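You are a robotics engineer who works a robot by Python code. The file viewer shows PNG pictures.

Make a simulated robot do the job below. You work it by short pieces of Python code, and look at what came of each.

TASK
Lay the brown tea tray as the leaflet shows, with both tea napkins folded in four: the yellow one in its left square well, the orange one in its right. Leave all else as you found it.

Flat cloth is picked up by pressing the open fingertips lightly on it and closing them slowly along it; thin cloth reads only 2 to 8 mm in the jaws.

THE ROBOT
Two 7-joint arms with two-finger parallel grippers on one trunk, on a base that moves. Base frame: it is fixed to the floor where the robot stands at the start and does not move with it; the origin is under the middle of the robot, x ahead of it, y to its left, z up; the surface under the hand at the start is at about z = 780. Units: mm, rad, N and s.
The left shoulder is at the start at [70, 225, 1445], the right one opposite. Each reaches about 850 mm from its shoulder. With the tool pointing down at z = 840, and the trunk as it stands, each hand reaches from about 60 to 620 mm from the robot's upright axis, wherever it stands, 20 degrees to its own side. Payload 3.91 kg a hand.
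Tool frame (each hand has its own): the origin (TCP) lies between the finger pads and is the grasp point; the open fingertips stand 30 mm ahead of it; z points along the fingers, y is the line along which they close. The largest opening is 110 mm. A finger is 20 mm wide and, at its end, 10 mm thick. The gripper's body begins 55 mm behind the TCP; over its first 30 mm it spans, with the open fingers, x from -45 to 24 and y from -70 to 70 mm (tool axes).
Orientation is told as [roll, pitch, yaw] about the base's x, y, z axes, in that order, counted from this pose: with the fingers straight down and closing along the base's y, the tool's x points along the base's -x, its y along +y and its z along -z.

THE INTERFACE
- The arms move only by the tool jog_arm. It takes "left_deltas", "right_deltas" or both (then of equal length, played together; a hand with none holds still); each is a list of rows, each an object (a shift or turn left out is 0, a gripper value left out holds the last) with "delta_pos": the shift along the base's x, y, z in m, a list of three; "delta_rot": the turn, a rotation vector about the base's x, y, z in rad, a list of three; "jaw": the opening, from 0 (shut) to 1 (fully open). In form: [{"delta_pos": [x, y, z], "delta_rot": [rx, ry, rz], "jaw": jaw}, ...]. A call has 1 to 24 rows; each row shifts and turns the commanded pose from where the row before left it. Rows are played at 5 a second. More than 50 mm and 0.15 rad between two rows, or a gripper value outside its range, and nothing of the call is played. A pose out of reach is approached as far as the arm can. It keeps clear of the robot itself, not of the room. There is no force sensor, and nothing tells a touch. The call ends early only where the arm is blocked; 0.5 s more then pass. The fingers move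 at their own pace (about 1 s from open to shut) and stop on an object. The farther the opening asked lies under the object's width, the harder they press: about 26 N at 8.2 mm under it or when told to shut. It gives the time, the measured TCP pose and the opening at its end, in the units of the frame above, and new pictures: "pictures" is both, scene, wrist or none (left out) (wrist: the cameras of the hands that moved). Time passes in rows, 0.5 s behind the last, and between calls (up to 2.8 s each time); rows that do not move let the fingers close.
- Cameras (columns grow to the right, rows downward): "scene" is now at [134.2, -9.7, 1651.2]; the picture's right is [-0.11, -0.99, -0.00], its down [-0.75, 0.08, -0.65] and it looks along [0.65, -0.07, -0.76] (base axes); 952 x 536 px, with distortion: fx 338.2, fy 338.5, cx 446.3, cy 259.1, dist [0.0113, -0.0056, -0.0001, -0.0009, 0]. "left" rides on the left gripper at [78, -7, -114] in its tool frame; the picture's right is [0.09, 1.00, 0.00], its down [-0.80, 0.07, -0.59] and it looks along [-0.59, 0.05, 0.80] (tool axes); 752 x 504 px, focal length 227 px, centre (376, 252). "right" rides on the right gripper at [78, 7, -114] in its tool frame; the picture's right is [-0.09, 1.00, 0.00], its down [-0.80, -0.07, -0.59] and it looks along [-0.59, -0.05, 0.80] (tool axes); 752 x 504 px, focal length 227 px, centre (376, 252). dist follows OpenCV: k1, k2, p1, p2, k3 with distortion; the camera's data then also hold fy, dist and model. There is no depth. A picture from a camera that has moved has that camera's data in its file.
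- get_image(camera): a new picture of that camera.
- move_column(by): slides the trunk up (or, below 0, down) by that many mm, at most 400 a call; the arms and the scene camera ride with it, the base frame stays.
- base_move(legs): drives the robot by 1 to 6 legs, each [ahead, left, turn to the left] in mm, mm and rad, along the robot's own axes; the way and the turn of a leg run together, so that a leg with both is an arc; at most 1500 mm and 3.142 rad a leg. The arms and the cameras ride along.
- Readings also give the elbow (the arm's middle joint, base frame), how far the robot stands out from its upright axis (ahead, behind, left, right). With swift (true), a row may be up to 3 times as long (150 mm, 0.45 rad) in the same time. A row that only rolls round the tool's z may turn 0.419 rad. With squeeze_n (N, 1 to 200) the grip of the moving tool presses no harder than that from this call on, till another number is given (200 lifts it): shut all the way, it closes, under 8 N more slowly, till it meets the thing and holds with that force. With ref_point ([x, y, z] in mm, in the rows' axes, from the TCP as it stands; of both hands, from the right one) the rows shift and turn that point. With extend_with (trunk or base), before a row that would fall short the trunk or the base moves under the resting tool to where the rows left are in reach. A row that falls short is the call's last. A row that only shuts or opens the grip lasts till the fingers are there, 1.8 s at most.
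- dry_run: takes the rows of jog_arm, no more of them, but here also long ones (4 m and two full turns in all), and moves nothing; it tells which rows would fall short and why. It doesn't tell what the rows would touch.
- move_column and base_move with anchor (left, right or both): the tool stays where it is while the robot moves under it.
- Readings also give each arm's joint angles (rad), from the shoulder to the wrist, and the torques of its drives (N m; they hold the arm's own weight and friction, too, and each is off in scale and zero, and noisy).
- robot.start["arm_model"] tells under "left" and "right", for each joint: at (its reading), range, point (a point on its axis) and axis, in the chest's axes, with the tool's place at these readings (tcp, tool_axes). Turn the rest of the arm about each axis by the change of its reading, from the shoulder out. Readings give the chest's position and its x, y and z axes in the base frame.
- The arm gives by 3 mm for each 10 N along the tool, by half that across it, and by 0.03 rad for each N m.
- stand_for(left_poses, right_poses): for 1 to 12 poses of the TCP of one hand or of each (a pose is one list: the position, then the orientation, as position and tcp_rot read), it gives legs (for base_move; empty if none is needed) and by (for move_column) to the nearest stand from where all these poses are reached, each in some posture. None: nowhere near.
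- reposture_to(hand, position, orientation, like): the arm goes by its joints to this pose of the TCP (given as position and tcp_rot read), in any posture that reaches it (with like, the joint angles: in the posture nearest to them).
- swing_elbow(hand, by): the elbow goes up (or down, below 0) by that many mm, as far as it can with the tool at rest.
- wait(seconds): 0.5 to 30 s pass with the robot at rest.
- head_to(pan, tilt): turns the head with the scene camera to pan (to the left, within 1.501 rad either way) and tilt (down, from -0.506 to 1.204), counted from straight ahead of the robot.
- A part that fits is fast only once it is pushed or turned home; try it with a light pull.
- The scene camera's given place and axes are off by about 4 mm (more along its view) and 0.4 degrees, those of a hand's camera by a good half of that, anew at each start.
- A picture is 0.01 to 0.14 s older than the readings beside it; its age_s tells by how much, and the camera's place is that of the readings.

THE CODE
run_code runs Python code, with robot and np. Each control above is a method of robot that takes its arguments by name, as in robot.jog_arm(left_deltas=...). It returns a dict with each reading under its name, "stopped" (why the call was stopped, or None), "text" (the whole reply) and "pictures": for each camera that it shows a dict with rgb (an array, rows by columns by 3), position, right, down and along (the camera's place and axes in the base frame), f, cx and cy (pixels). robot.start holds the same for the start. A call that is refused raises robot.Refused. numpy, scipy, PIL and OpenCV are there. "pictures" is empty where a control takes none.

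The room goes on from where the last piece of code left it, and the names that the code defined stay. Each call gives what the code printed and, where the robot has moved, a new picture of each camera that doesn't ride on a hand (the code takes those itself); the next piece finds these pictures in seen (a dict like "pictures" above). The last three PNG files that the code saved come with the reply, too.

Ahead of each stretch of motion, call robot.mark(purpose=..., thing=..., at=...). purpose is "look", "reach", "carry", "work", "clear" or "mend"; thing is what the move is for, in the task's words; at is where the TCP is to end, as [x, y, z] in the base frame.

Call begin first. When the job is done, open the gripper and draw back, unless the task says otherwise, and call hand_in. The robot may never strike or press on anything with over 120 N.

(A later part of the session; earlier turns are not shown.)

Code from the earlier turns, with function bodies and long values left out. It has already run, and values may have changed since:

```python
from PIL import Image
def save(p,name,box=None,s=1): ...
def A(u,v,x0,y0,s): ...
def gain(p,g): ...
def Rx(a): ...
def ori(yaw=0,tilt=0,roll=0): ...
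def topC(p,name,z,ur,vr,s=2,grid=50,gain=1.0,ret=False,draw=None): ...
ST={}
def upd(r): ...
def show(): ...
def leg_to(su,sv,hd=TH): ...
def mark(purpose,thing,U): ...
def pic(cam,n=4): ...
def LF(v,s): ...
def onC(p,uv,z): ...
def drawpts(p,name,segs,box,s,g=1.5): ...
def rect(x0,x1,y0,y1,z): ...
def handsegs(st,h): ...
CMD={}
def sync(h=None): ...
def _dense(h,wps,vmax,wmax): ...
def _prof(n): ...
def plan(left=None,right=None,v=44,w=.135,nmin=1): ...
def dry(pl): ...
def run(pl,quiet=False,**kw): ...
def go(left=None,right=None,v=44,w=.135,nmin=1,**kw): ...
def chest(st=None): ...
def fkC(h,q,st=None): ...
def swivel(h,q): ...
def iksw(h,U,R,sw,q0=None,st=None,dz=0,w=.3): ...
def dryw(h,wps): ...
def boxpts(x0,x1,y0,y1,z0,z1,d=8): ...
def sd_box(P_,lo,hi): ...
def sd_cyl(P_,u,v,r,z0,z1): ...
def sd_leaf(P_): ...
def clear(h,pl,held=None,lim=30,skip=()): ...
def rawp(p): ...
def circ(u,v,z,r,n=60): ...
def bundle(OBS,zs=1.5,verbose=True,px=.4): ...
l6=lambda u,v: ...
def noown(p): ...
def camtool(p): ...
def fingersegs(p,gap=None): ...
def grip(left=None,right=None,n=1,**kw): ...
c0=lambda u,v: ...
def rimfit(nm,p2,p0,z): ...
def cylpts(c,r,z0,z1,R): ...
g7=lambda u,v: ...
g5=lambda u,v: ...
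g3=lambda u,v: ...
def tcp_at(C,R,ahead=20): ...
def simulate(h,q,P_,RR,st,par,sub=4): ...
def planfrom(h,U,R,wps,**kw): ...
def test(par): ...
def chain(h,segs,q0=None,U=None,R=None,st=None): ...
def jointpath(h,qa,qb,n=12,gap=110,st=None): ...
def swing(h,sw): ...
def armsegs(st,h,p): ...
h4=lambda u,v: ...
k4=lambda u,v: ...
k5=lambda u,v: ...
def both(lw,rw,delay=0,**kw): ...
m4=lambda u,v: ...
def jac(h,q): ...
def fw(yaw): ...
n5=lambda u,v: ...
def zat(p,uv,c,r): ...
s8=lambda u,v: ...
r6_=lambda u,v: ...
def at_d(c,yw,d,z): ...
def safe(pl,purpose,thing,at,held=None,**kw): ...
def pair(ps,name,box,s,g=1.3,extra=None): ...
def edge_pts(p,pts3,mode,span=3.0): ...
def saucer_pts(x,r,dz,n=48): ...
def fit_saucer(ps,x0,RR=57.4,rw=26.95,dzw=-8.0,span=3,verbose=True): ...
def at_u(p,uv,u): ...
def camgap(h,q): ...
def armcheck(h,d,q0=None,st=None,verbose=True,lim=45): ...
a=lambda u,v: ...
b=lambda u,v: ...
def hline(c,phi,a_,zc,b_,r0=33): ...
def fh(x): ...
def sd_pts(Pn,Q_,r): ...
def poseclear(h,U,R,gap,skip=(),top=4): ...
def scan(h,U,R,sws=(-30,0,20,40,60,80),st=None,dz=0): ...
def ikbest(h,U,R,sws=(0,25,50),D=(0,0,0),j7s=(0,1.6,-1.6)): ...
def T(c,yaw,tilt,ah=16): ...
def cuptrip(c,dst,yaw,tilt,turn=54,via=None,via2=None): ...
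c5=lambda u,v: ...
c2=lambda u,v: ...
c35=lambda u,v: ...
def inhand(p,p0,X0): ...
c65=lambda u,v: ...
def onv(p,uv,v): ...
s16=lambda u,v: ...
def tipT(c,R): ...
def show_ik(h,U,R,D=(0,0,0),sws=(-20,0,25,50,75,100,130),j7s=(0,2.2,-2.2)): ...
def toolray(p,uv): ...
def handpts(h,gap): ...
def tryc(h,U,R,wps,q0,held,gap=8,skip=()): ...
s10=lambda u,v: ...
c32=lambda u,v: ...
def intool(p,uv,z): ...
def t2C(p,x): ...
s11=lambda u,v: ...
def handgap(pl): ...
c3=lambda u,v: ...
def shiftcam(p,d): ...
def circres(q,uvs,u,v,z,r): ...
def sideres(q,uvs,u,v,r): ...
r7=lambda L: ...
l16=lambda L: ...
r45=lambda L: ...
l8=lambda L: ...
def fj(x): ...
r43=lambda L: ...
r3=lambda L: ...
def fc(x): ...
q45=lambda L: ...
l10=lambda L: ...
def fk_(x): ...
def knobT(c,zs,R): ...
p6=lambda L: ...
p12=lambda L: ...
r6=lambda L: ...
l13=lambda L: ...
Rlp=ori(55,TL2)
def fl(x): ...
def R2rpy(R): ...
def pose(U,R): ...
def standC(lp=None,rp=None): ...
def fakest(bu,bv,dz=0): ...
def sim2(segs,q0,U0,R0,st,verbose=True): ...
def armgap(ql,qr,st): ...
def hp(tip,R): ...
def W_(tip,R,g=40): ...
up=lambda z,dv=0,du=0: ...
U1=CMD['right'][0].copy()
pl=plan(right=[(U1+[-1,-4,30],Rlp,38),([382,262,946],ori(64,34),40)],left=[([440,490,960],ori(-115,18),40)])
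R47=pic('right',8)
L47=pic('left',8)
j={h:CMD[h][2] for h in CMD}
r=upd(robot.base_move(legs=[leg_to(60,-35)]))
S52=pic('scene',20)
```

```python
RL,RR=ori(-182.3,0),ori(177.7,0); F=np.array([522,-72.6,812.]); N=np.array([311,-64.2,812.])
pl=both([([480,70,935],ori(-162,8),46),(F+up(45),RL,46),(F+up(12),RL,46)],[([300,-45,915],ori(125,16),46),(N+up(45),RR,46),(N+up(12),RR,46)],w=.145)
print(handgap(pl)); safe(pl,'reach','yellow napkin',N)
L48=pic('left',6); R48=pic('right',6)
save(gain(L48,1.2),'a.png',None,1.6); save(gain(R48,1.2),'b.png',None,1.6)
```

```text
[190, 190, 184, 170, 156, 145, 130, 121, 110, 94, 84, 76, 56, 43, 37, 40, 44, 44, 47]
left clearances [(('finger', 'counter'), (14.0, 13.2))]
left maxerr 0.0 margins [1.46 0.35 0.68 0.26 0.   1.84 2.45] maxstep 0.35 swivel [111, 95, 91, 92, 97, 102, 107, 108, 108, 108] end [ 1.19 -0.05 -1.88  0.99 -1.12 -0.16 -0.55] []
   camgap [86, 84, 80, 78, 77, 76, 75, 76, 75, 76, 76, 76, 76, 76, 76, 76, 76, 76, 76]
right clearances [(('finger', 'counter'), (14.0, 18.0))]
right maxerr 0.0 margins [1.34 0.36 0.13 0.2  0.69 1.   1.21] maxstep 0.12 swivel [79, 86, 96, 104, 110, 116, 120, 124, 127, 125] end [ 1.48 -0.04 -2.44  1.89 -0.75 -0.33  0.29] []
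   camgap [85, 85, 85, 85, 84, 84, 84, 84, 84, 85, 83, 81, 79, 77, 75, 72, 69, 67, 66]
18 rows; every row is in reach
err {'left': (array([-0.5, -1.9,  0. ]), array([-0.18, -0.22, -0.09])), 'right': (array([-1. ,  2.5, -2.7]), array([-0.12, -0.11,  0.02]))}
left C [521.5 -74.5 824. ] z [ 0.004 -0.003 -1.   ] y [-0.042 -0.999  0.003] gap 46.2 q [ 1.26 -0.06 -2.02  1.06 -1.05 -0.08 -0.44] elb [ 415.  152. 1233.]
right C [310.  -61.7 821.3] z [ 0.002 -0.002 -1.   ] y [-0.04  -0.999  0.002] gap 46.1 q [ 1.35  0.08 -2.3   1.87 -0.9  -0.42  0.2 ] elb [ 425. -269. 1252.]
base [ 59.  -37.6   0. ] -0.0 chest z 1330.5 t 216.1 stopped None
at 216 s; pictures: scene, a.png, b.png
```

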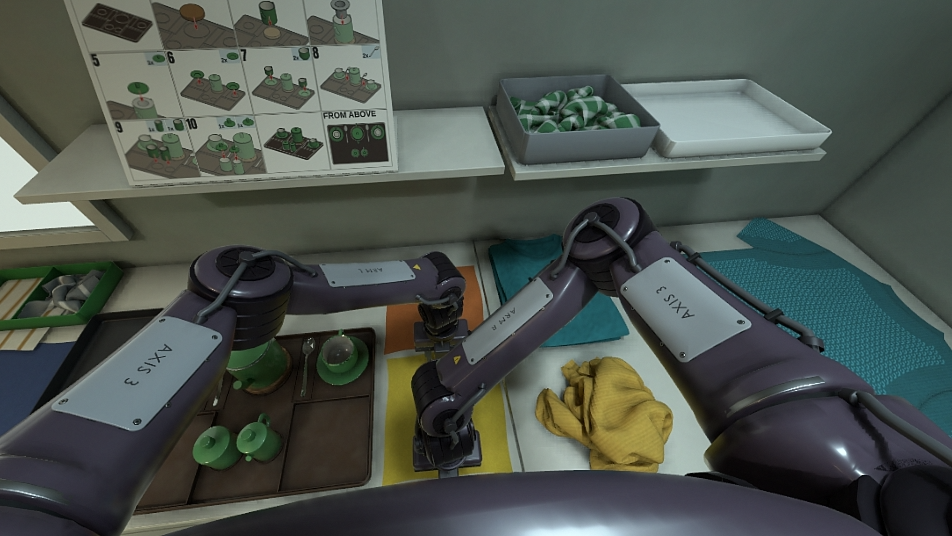

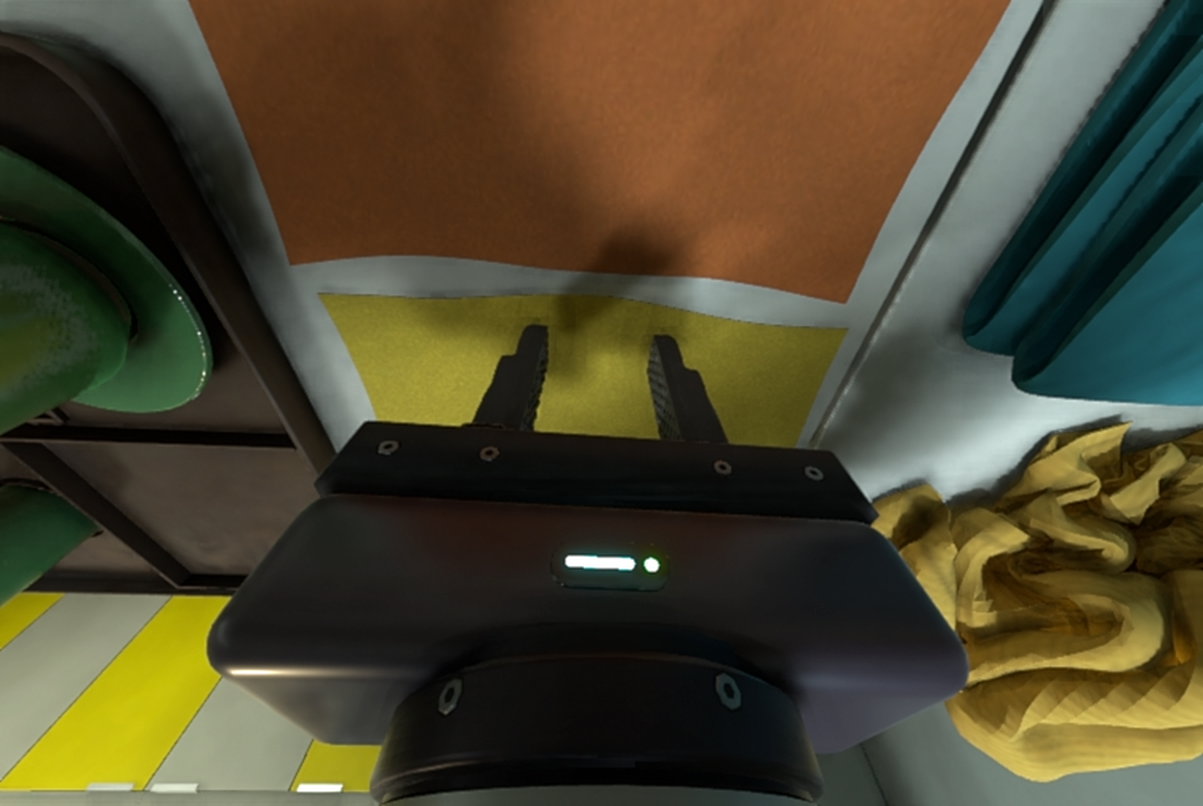

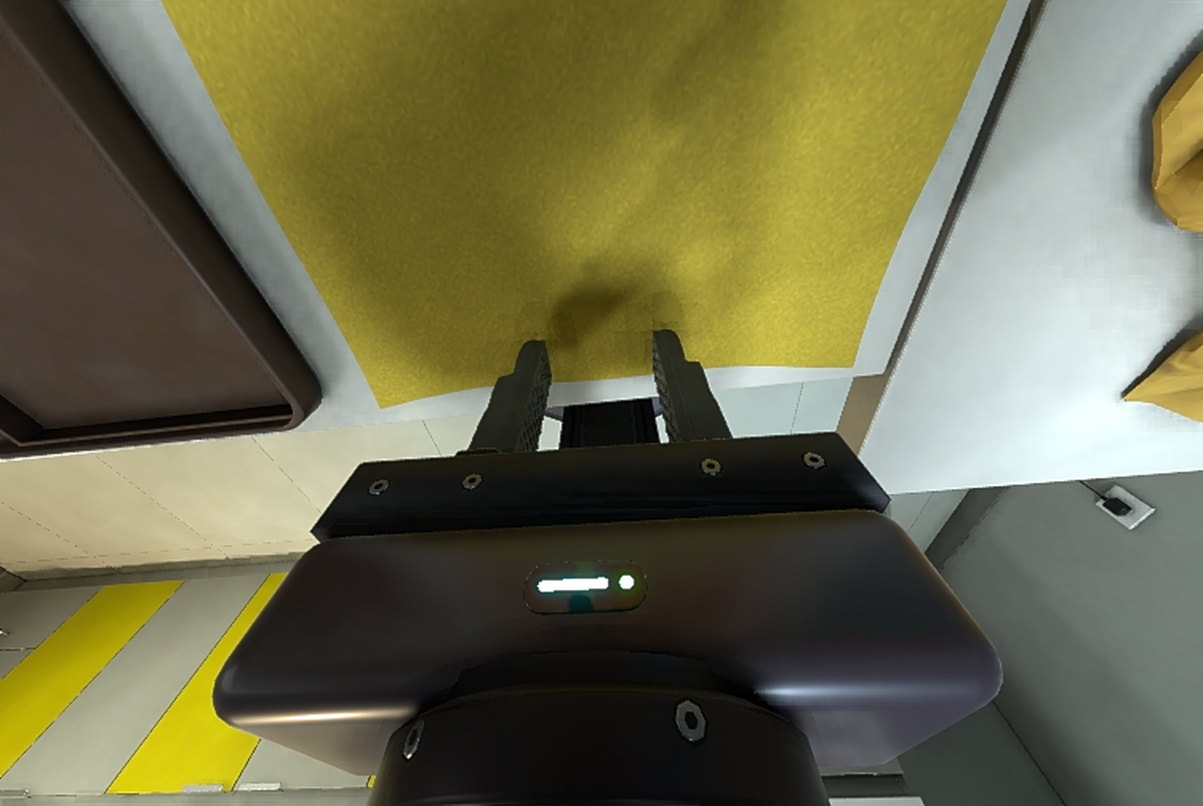

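```python
import inspect
show()
```

```text
left C [521.5 -74.5 824. ] z [ 0.004 -0.003 -1.   ] y [-0.042 -0.999  0.003] gap 46.2 q [ 1.26 -0.06 -2.02  1.06 -1.05 -0.08 -0.44] elb [ 415.  152. 1233.]
right C [310.  -61.7 821.3] z [ 0.002 -0.002 -1.   ] y [-0.04  -0.999  0.002] gap 46.1 q [ 1.35  0.08 -2.3   1.87 -0.9  -0.42  0.2 ] elb [ 425. -269. 1252.]
base [ 59.  -37.6   0. ] -0.0 chest z 1330.5 t 216.1 stopped None
at 216 s; pictures: none, as the robot has not moved
```

```python
S50=pic('scene');L50=pic('left');R50=pic('right')
save(S50,'a.png') if False else None
Image.fromarray(gain(S50,1.2)['rgb']).resize((1428,804),Image.LANCZOS).save('a.png')
I1=topC(L50,None,782,(230,620),(-260,130),s=2,gain=1.3); I2=topC(R50,None,782,(230,620),(-260,130),s=2,gain=1.3)
I=Image.new('RGB',(I1.width*2,I1.height)); I.paste(I1,(0,0)); I.paste(I2,(I1.width,0)); I.save('b.png')
I=Image.new('RGB',(1504,504)); I.paste(Image.fromarray(gain(L50,1.3)['rgb']),(0,0)); I.paste(Image.fromarray(gain(R50,1.3)['rgb']),(752,0)); I.save('c.png')
```

```text
at 216 s; pictures: a.png, b.png, c.png
```

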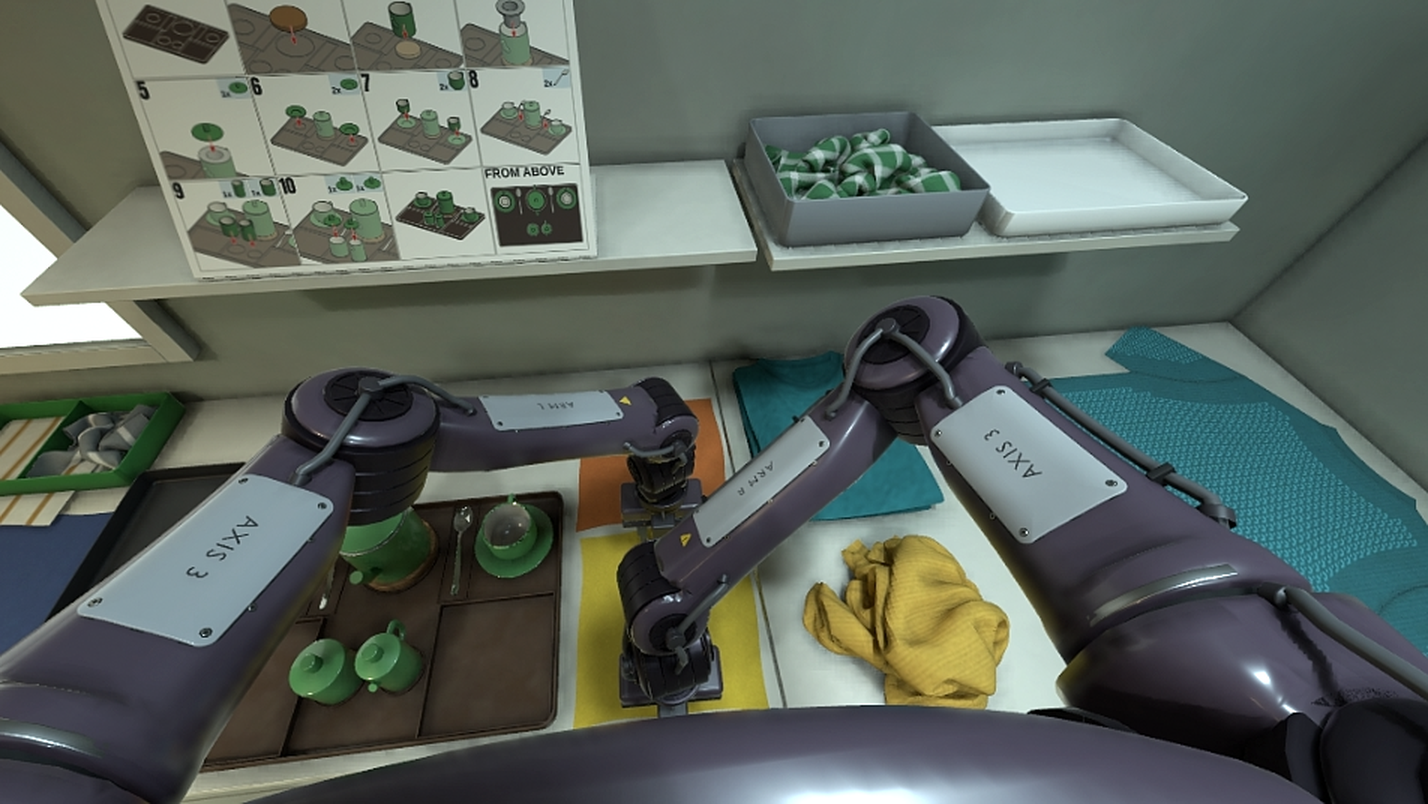

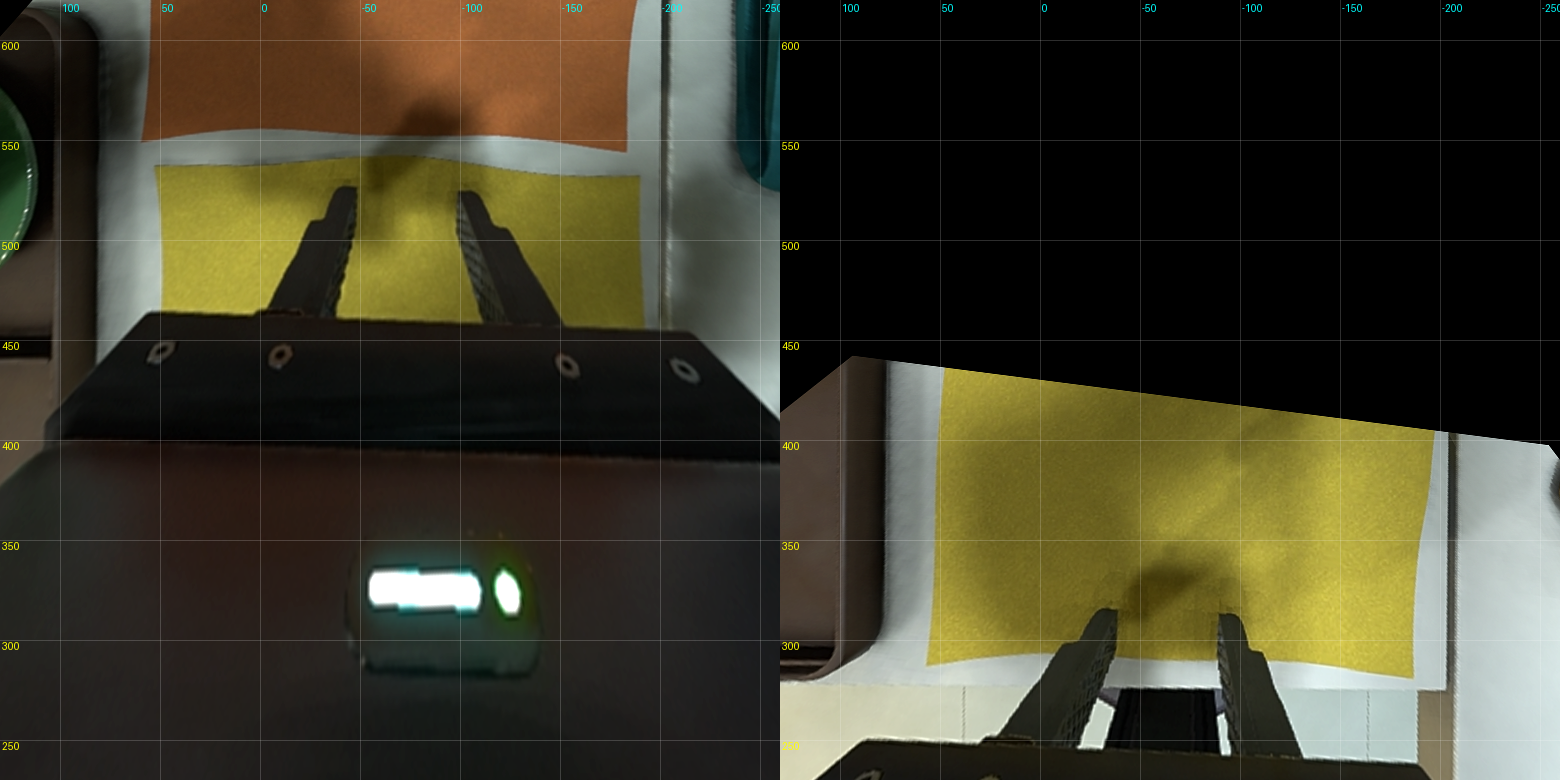

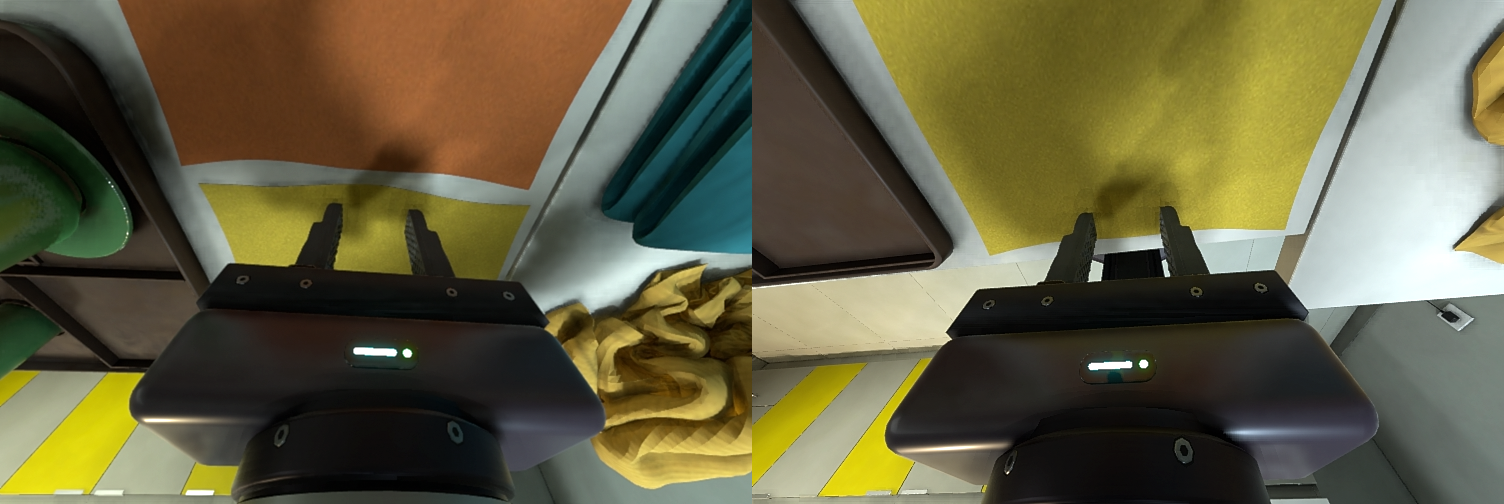

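```python
pl=plan(left=[([521.5,-67.5,809.0],RL,46)],right=[([311,-68.3,811.2],RR,46)],v=6,nmin=3)
print(len(pl['left']['rows']), dry(pl)['text'][:200])
mark('reach','yellow napkin',[521.5,-68,810])
run(pl)
print(ST['left_joint_torques'] if 'left_joint_torques' in ST else [k for k in ST])
```

```text
4 rows; every row is in reach
4 every row is in reach
err {'left': (array([ 0.5, -2.1,  2.7]), array([-0.19, -0.34, -0.09])), 'right': (array([-0.5,  2.3,  0.3]), array([-0.06, -0.11,  0.02]))}
left C [522.  -69.6 811.7] z [ 0.006 -0.003 -1.   ] y [-0.042 -0.999  0.003] gap 46.1 q [ 1.24 -0.06 -2.04  1.03 -1.02 -0.08 -0.46] elb [ 413.  152. 1226.]
right C [310.5 -66.  811.5] z [ 0.002 -0.001 -1.   ] y [-0.04  -0.999  0.001] gap 46.1 q [ 1.26  0.14 -2.25  1.83 -0.94 -0.48  0.11] elb [ 413. -287. 1230.]
base [ 59.  -37.6   0. ] -0.0 chest z 1332.8 t 217.3 stopped None
['stopped', 'text', 'time', 'left_position', 'left_tcp_rot', 'left_finger_gap', 'left_joint angles', 'left_joint torques', 'left_elbow', 'right_position', 'right_tcp_rot', 'right_finger_gap', 'right_joint angles', 'right_joint torques', 'right_elbow', 'trunk travel left (down, up)', 'robot x, y, heading', 'stands out', 'chest position', 'chest axes', 'head pan, tilt', 'arm_model', "left joints allow a turn about the tool's z of", "right joints allow a turn about the tool's z of", 'right hand out of reach, approached as far as the arm can', 'stopped in row 5 (left hand)', 'stopped in row 3 (left hand)']
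at 217 s; pictures: scene
```

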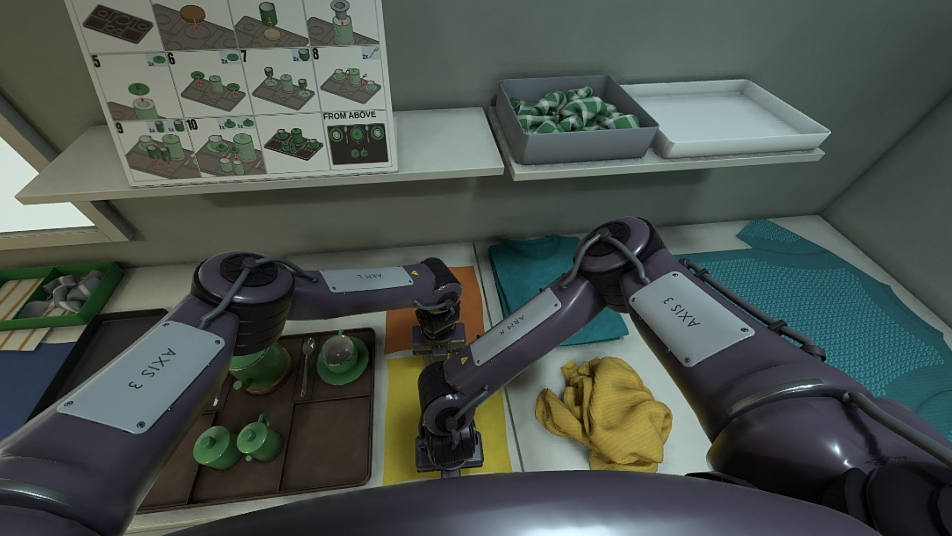

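```python
def pinch(hands,g0,steps=(40,34,28,22,16,10,4,0),**kw):
    k={}
    for h in hands:
        k[h+'_deltas']=[{'jaw':g/110} for g in steps]; CMD[h][2]=steps[-1]/110
    r=upd(robot.jog_arm(**k,**kw)); print('gaps',ST['left_finger_gap'],ST['right_finger_gap'],r['stopped']); return r
mark('work','yellow napkin',[522,-69.6,811.5])
pinch(['left','right'],46); show()
def look3(n,box=None):
    global Sx,Lx,Rx
    Sx=pic('scene');Lx=pic('left');Rx=pic('right')
    globals()['S%d'%n]=Sx; globals()['L%d'%n]=Lx; globals()['R%d'%n]=Rx
    I=Image.new('RGB',(1504,504)); I.paste(Image.fromarray(gain(Lx,1.3)['rgb']),(0,0)); I.paste(Image.fromarray(gain(Rx,1.3)['rgb']),(752,0)); I.save('c.png')
    if box:
        im=Image.fromarray(gain(Sx,1.3)['rgb']).crop(box); s=min(1400/im.width,900/im.height); im.resize((int(im.width*s),int(im.height*s)),Image.LANCZOS).save('a.png')
look3(51,(330,300,580,500))
```

```text
gaps 1.8 1.9 None
left C [521.1 -69.3 810.7] z [ 0.003 -0.004 -1.   ] y [-0.04  -0.999  0.004] gap 1.8 q [ 1.24 -0.06 -2.03  1.03 -1.02 -0.07 -0.46] elb [ 413.  152. 1226.]
right C [310.4 -66.2 811.5] z [ 0.003 -0.    -1.   ] y [-0.041 -0.999  0.   ] gap 1.9 q [ 1.26  0.14 -2.25  1.84 -0.93 -0.48  0.11] elb [ 413. -288. 1229.]
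base [ 59.  -37.6   0. ] -0.0 chest z 1332.6 t 231.2 stopped None
at 231 s; pictures: scene, c.png, a.png
```

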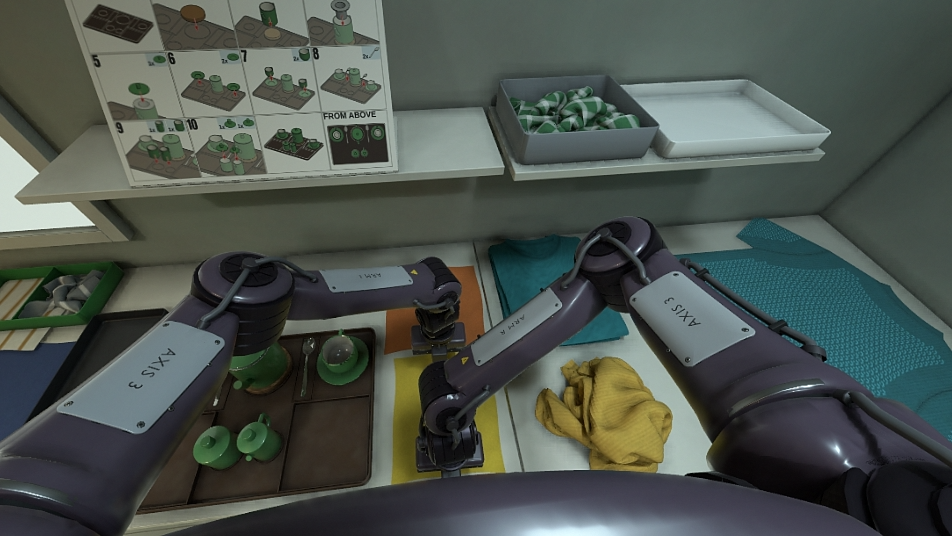

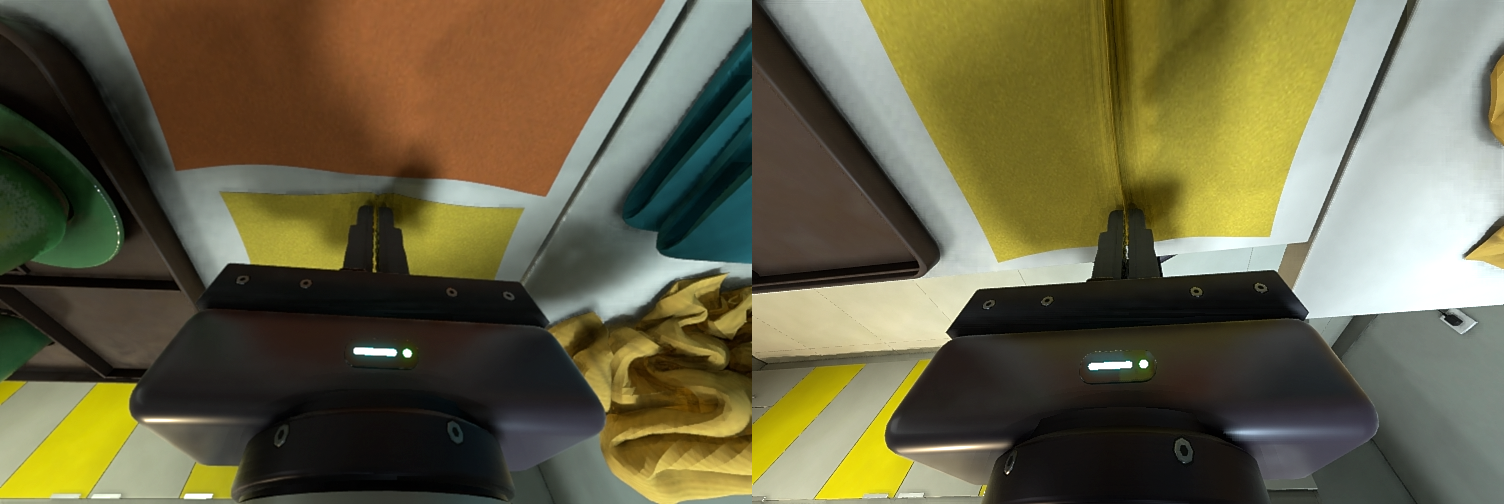

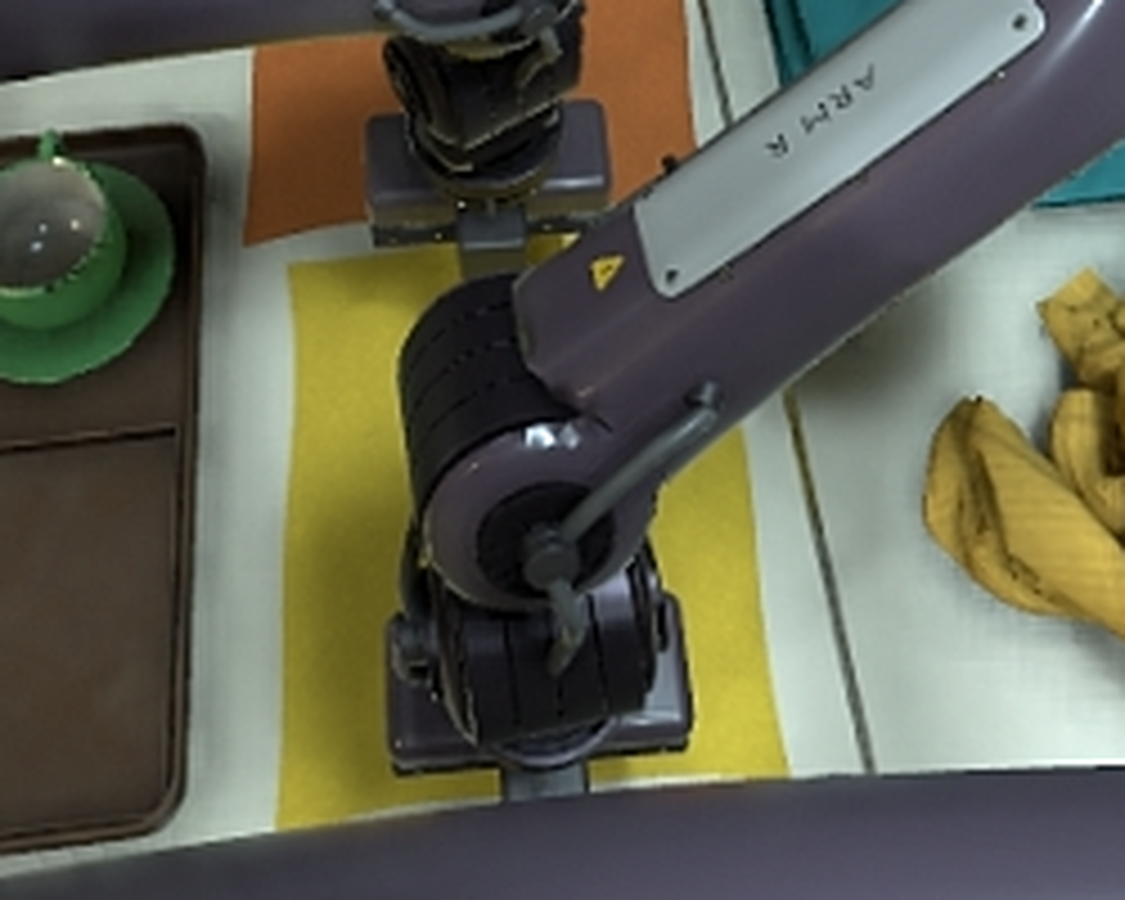

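```python
def tops(z,ur,vr,s=2,g=1.3,cams=None,name='b.png',grid=50):
    ims=[topC(p,None,z,ur,vr,s=s,gain=g,grid=grid) for p in (cams or (Lx,Rx))]
    I=Image.new('RGB',(sum(i.width for i in ims),ims[0].height)); x=0
    for i in ims: I.paste(i,(x,0)); x+=i.width
    I.save(name)
I1=topC(Lx,None,781,(470,570),(-200,70),s=5,gain=1.3,grid=10); I2=topC(Rx,None,781,(270,430),(-200,70),s=5,gain=1.3,grid=10)
I=Image.new('RGB',(I1.width,I1.height+I2.height)); I.paste(I1,(0,0)); I.paste(I2,(0,I1.height)); I.save('b.png')
print(CMD['left'][0],CMD['right'][0])
```

```text
[521.5 -67.5 809. ] [311.  -68.3 811.2]
at 231 s; pictures: b.png
```

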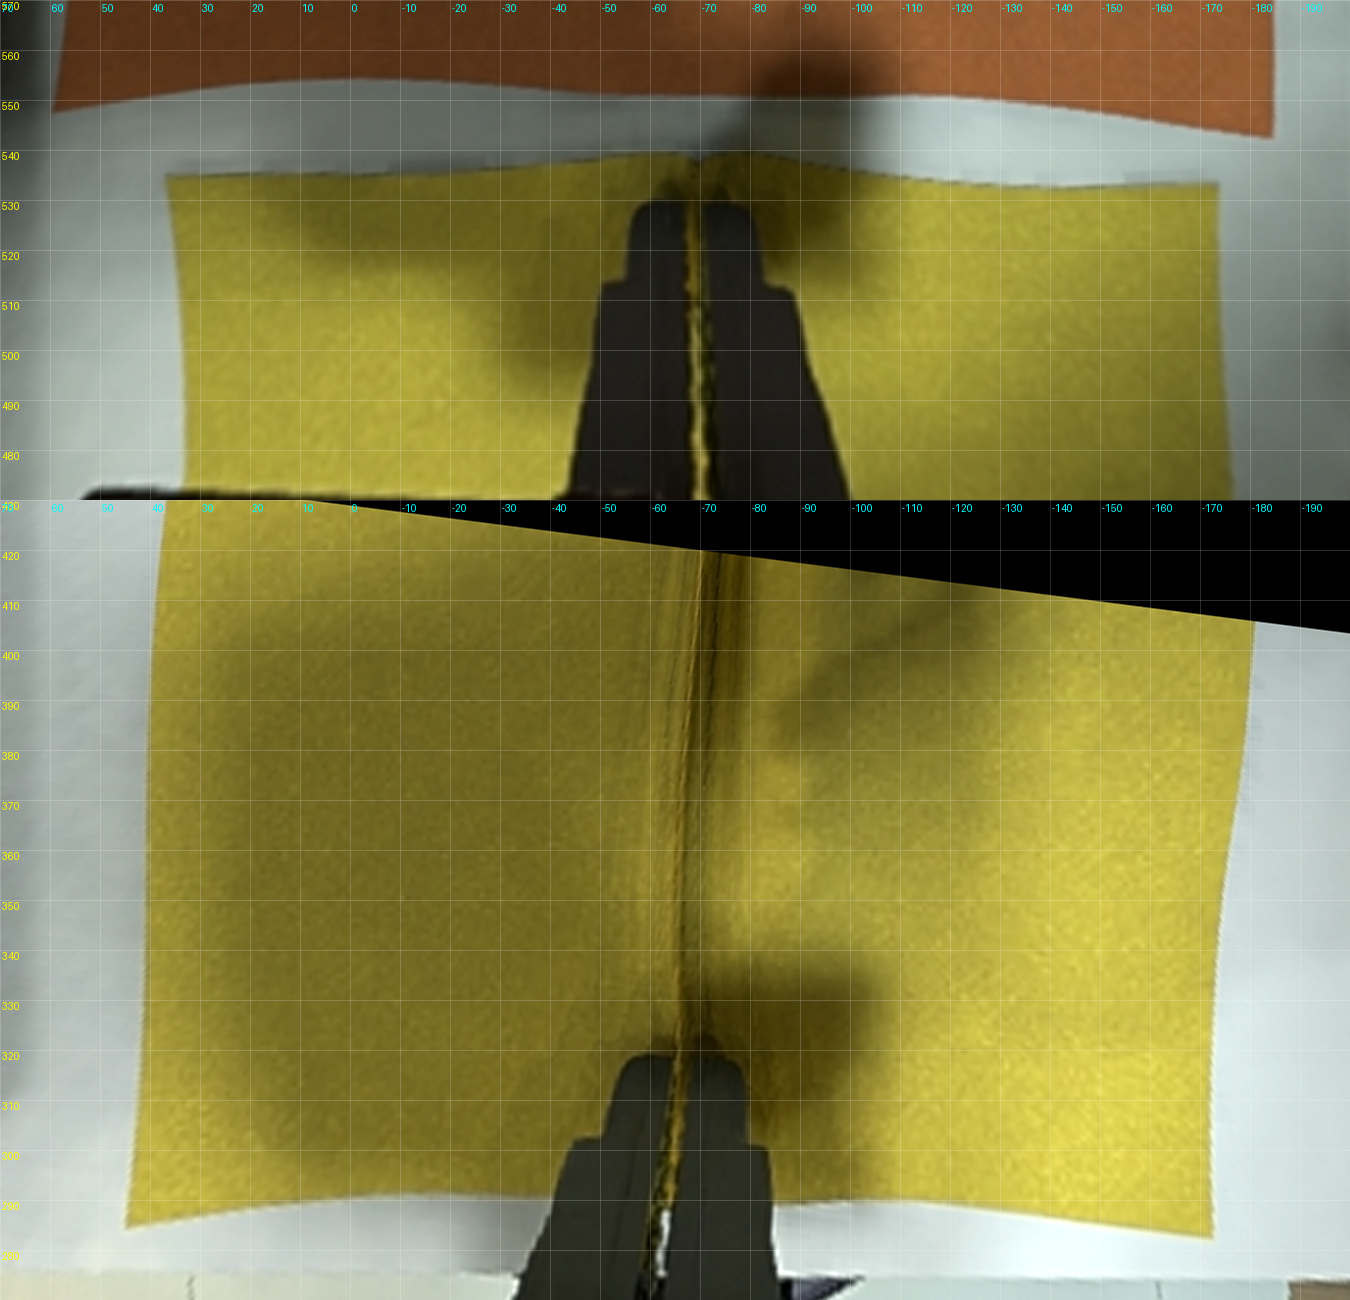

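```python
F1=np.array([520.5,-69.5,811]);N1=np.array([312,-65.5,811])
pl=plan(left=[(F1+up(40,-2),RL,0),(F1+up(132,-22),RL,0)],right=[(N1+up(41,-2),RR,0),(N1+up(134,-22),RR,0)],v=24)
print(len(pl['left']['rows']),min(handgap(pl)))
safe(pl,'work','yellow napkin',F1+up(132,-22))
look3(52,(330,250,580,500))
```

```text
8 44
left clearances [(('finger', 'counter'), (-1.0, 0.0))]
left maxerr 0.0 margins [1.5  0.33 0.53 0.97 0.21 1.93 2.53] maxstep 0.06 swivel [116, 116, 115, 114, 114, 113, 113, 113, 113] end [ 1.47 -0.02 -1.87  1.27 -1.26 -0.01 -0.31] []
   camgap [81, 82, 81, 81, 81, 82, 82, 83, 84]
right clearances [(('finger', 'counter'), (1.2, 0.0))]
right maxerr 0.0 margins [1.43 0.54 0.32 0.3  0.28 1.53 2.66] maxstep 0.07 swivel [107, 108, 108, 108, 108, 108, 109, 109, 109] end [ 1.54  0.29 -2.05  2.21 -1.18 -0.31  0.34] []
   camgap [57, 58, 59, 60, 61, 63, 65, 67, 67]
8 rows; every row is in reach
err {'left': (array([-1.5, -0.1,  0.2]), array([-0.05,  0.23,  0.2 ])), 'right': (array([-0.2,  3. , -1.9]), array([-0.  , -0.06, -0.03]))}
left C [519.  -91.6 943.2] z [-0.004 -0.001 -1.   ] y [-0.037 -0.999  0.001] gap 1.8 q [ 1.48 -0.   -1.87  1.31 -1.26 -0.01 -0.28] elb [ 432.  168. 1296.]
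right C [311.8 -84.5 943.1] z [ 0.001 -0.    -1.   ] y [-0.041 -0.999 -0.   ] gap 1.9 q [ 1.53  0.27 -2.04  2.22 -1.2  -0.32  0.37] elb [ 428. -325. 1311.]
base [ 59.  -37.6   0. ] -0.0 chest z 1331.0 t 233.9 stopped None
at 234 s; pictures: scene, c.png, a.png
```

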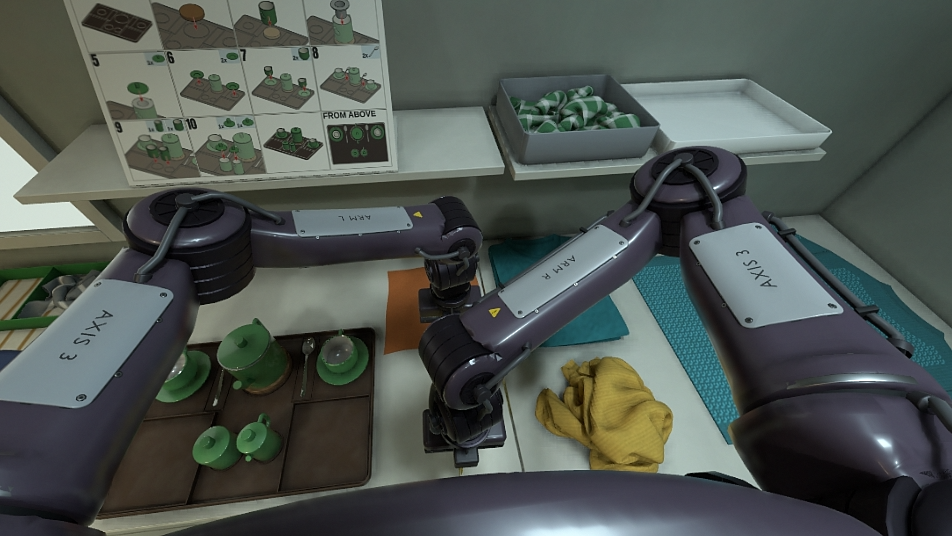

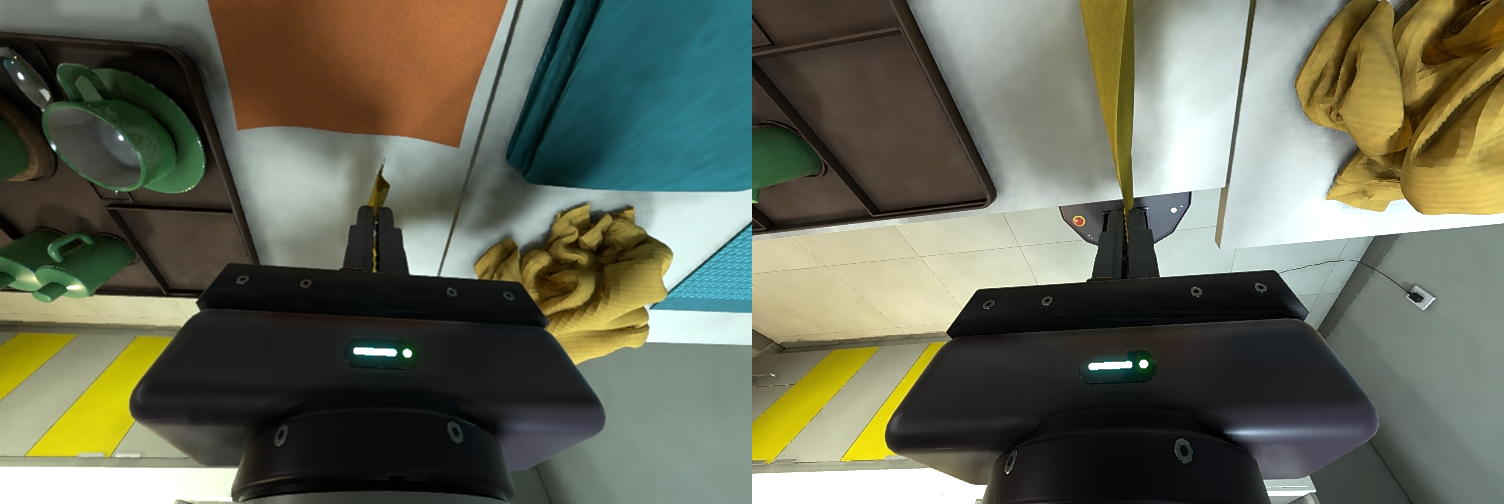

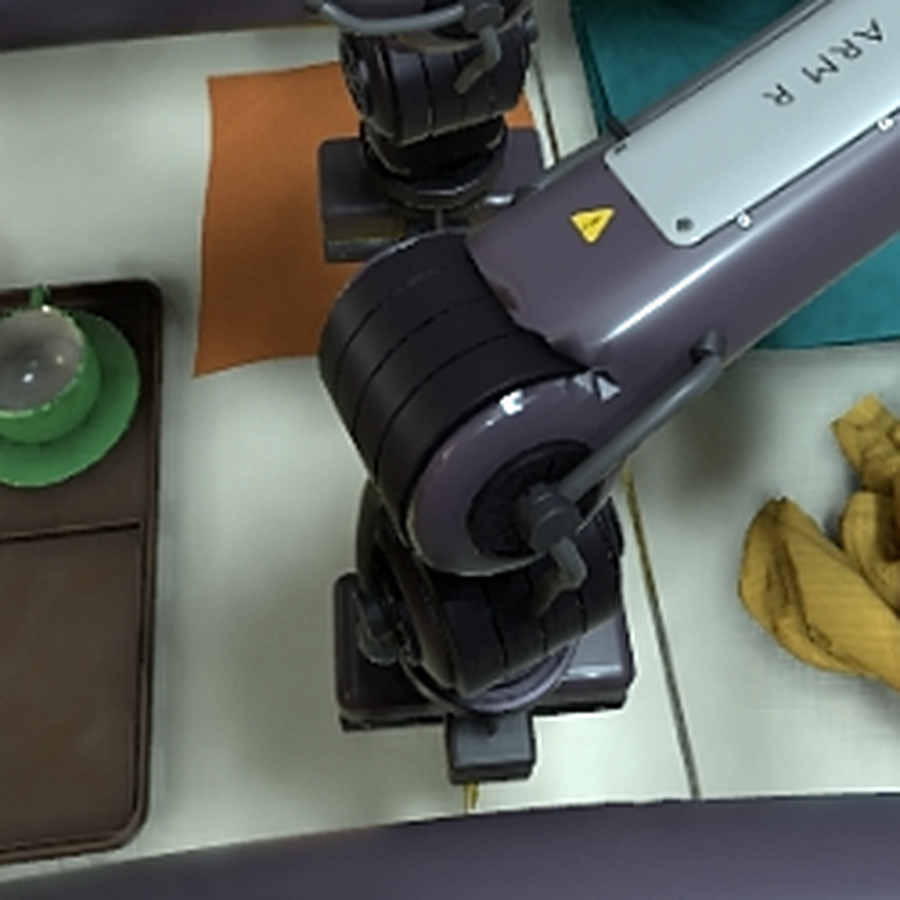

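```python
a=Image.fromarray(gain(Lx,1.5)['rgb']).crop((326,130,436,280)).resize((660,900),Image.LANCZOS)
b=Image.fromarray(gain(Rx,1.3)['rgb']).crop((290,0,455,225)).resize((660,900),Image.LANCZOS)
I=Image.new('RGB',(1320,900)); I.paste(a,(0,0)); I.paste(b,(660,0)); I.save('b.png')
```

```text
at 234 s; pictures: b.png
```

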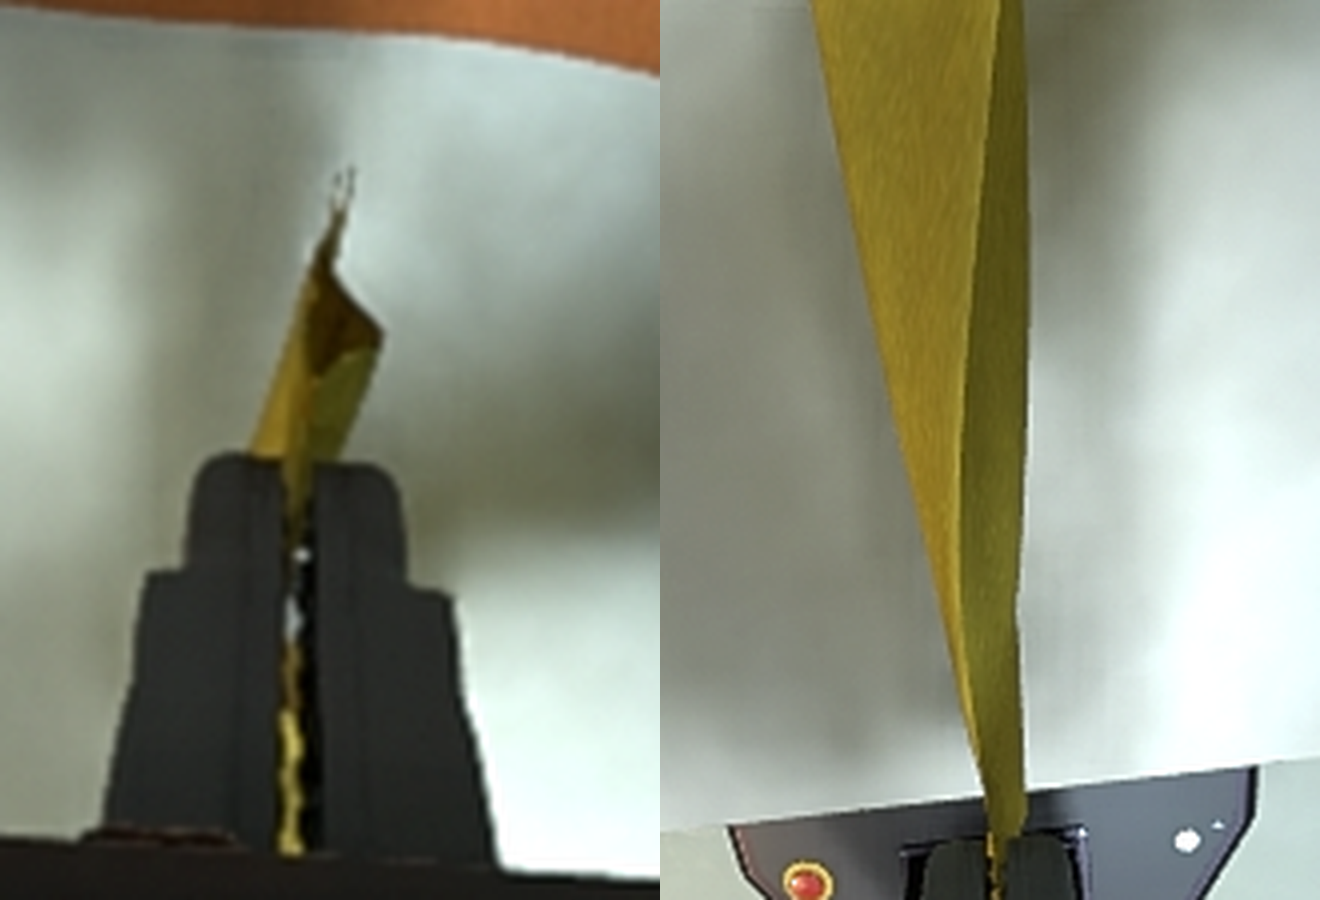

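```python
def lw(path,uL=521.5,uR=311.8,dzR=2.6,dvL=0,dvR=0.5,g=0):
    return dict(left=[([uL,v+dvL,z+30.3],RL,g) for v,z in path],right=[([uR,v+dvR,z+30.3+dzR],RR,g) for v,z in path])
path=[(-87,889),(-63,876),(25,791),(32,785.5)]
pl=plan(**lw(path),v=17)
print(len(pl['left']['rows']),min(handgap(pl)))
safe(pl,'work','yellow napkin',[521.5,32,816])
look3(53,(330,300,580,500))
I1=topC(Lx,None,782,(470,570),(-130,90),s=6,gain=1.3,grid=10); I2=topC(Rx,None,782,(270,430),(-130,90),s=6,gain=1.3,grid=10)
I=Image.new('RGB',(I1.width,I1.height+I2.height)); I.paste(I1,(0,0)); I.paste(I2,(0,I1.height)); I.save('b.png')
```

```text
13 44
left clearances [(('finger', 'counter'), (5.8, 13.0))]
left maxerr 0.0 margins [1.49 0.38 0.49 1.19 0.21 1.9  2.49] maxstep 0.04 swivel [112, 114, 114, 114, 114, 114, 114, 115, 115, 116, 116, 117, 117, 118] end [ 1.31  0.23 -2.08  1.29 -0.96 -0.1  -0.51] []
   camgap [83, 84, 84, 83, 82, 82, 81, 81, 80, 80, 80, 80, 80, 80]
right clearances [(('finger', 'counter'), (8.4, 13.0))]
right maxerr 0.0 margins [1.43 0.26 0.42 0.29 0.27 1.64 2.63] maxstep 0.07 swivel [109, 109, 109, 108, 107, 107, 106, 106, 105, 105, 105, 104, 104, 104] end [ 1.22 -0.14 -2.15  1.59 -1.05 -0.36  0.2 ] []
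   camgap [67, 67, 65, 64, 64, 64, 64, 64, 63, 63, 63, 64, 64, 64]
13 rows; every row is in reach
err {'left': (array([-0.6, -0.2, -0.6]), array([-0.16,  0.24,  0.2 ])), 'right': (array([-1.2,  2.2, -1.7]), array([-0.11,  0.  ,  0.02]))}
left C [520.9  31.8 815.2] z [-0.004 -0.003 -1.   ] y [-0.037 -0.999  0.003] gap 1.8 q [ 1.3   0.25 -2.05  1.31 -0.98 -0.13 -0.52] elb [ 417.  246. 1245.]
right C [310.6  34.7 816.7] z [-0.    -0.002 -1.   ] y [-0.04  -0.999  0.002] gap 1.9 q [ 1.22 -0.15 -2.15  1.59 -1.05 -0.36  0.21] elb [ 405. -200. 1217.]
base [ 59.  -37.6   0. ] -0.0 chest z 1330.3 t 237.7 stopped None
at 238 s; pictures: scene, c.png, a.png, b.png
```

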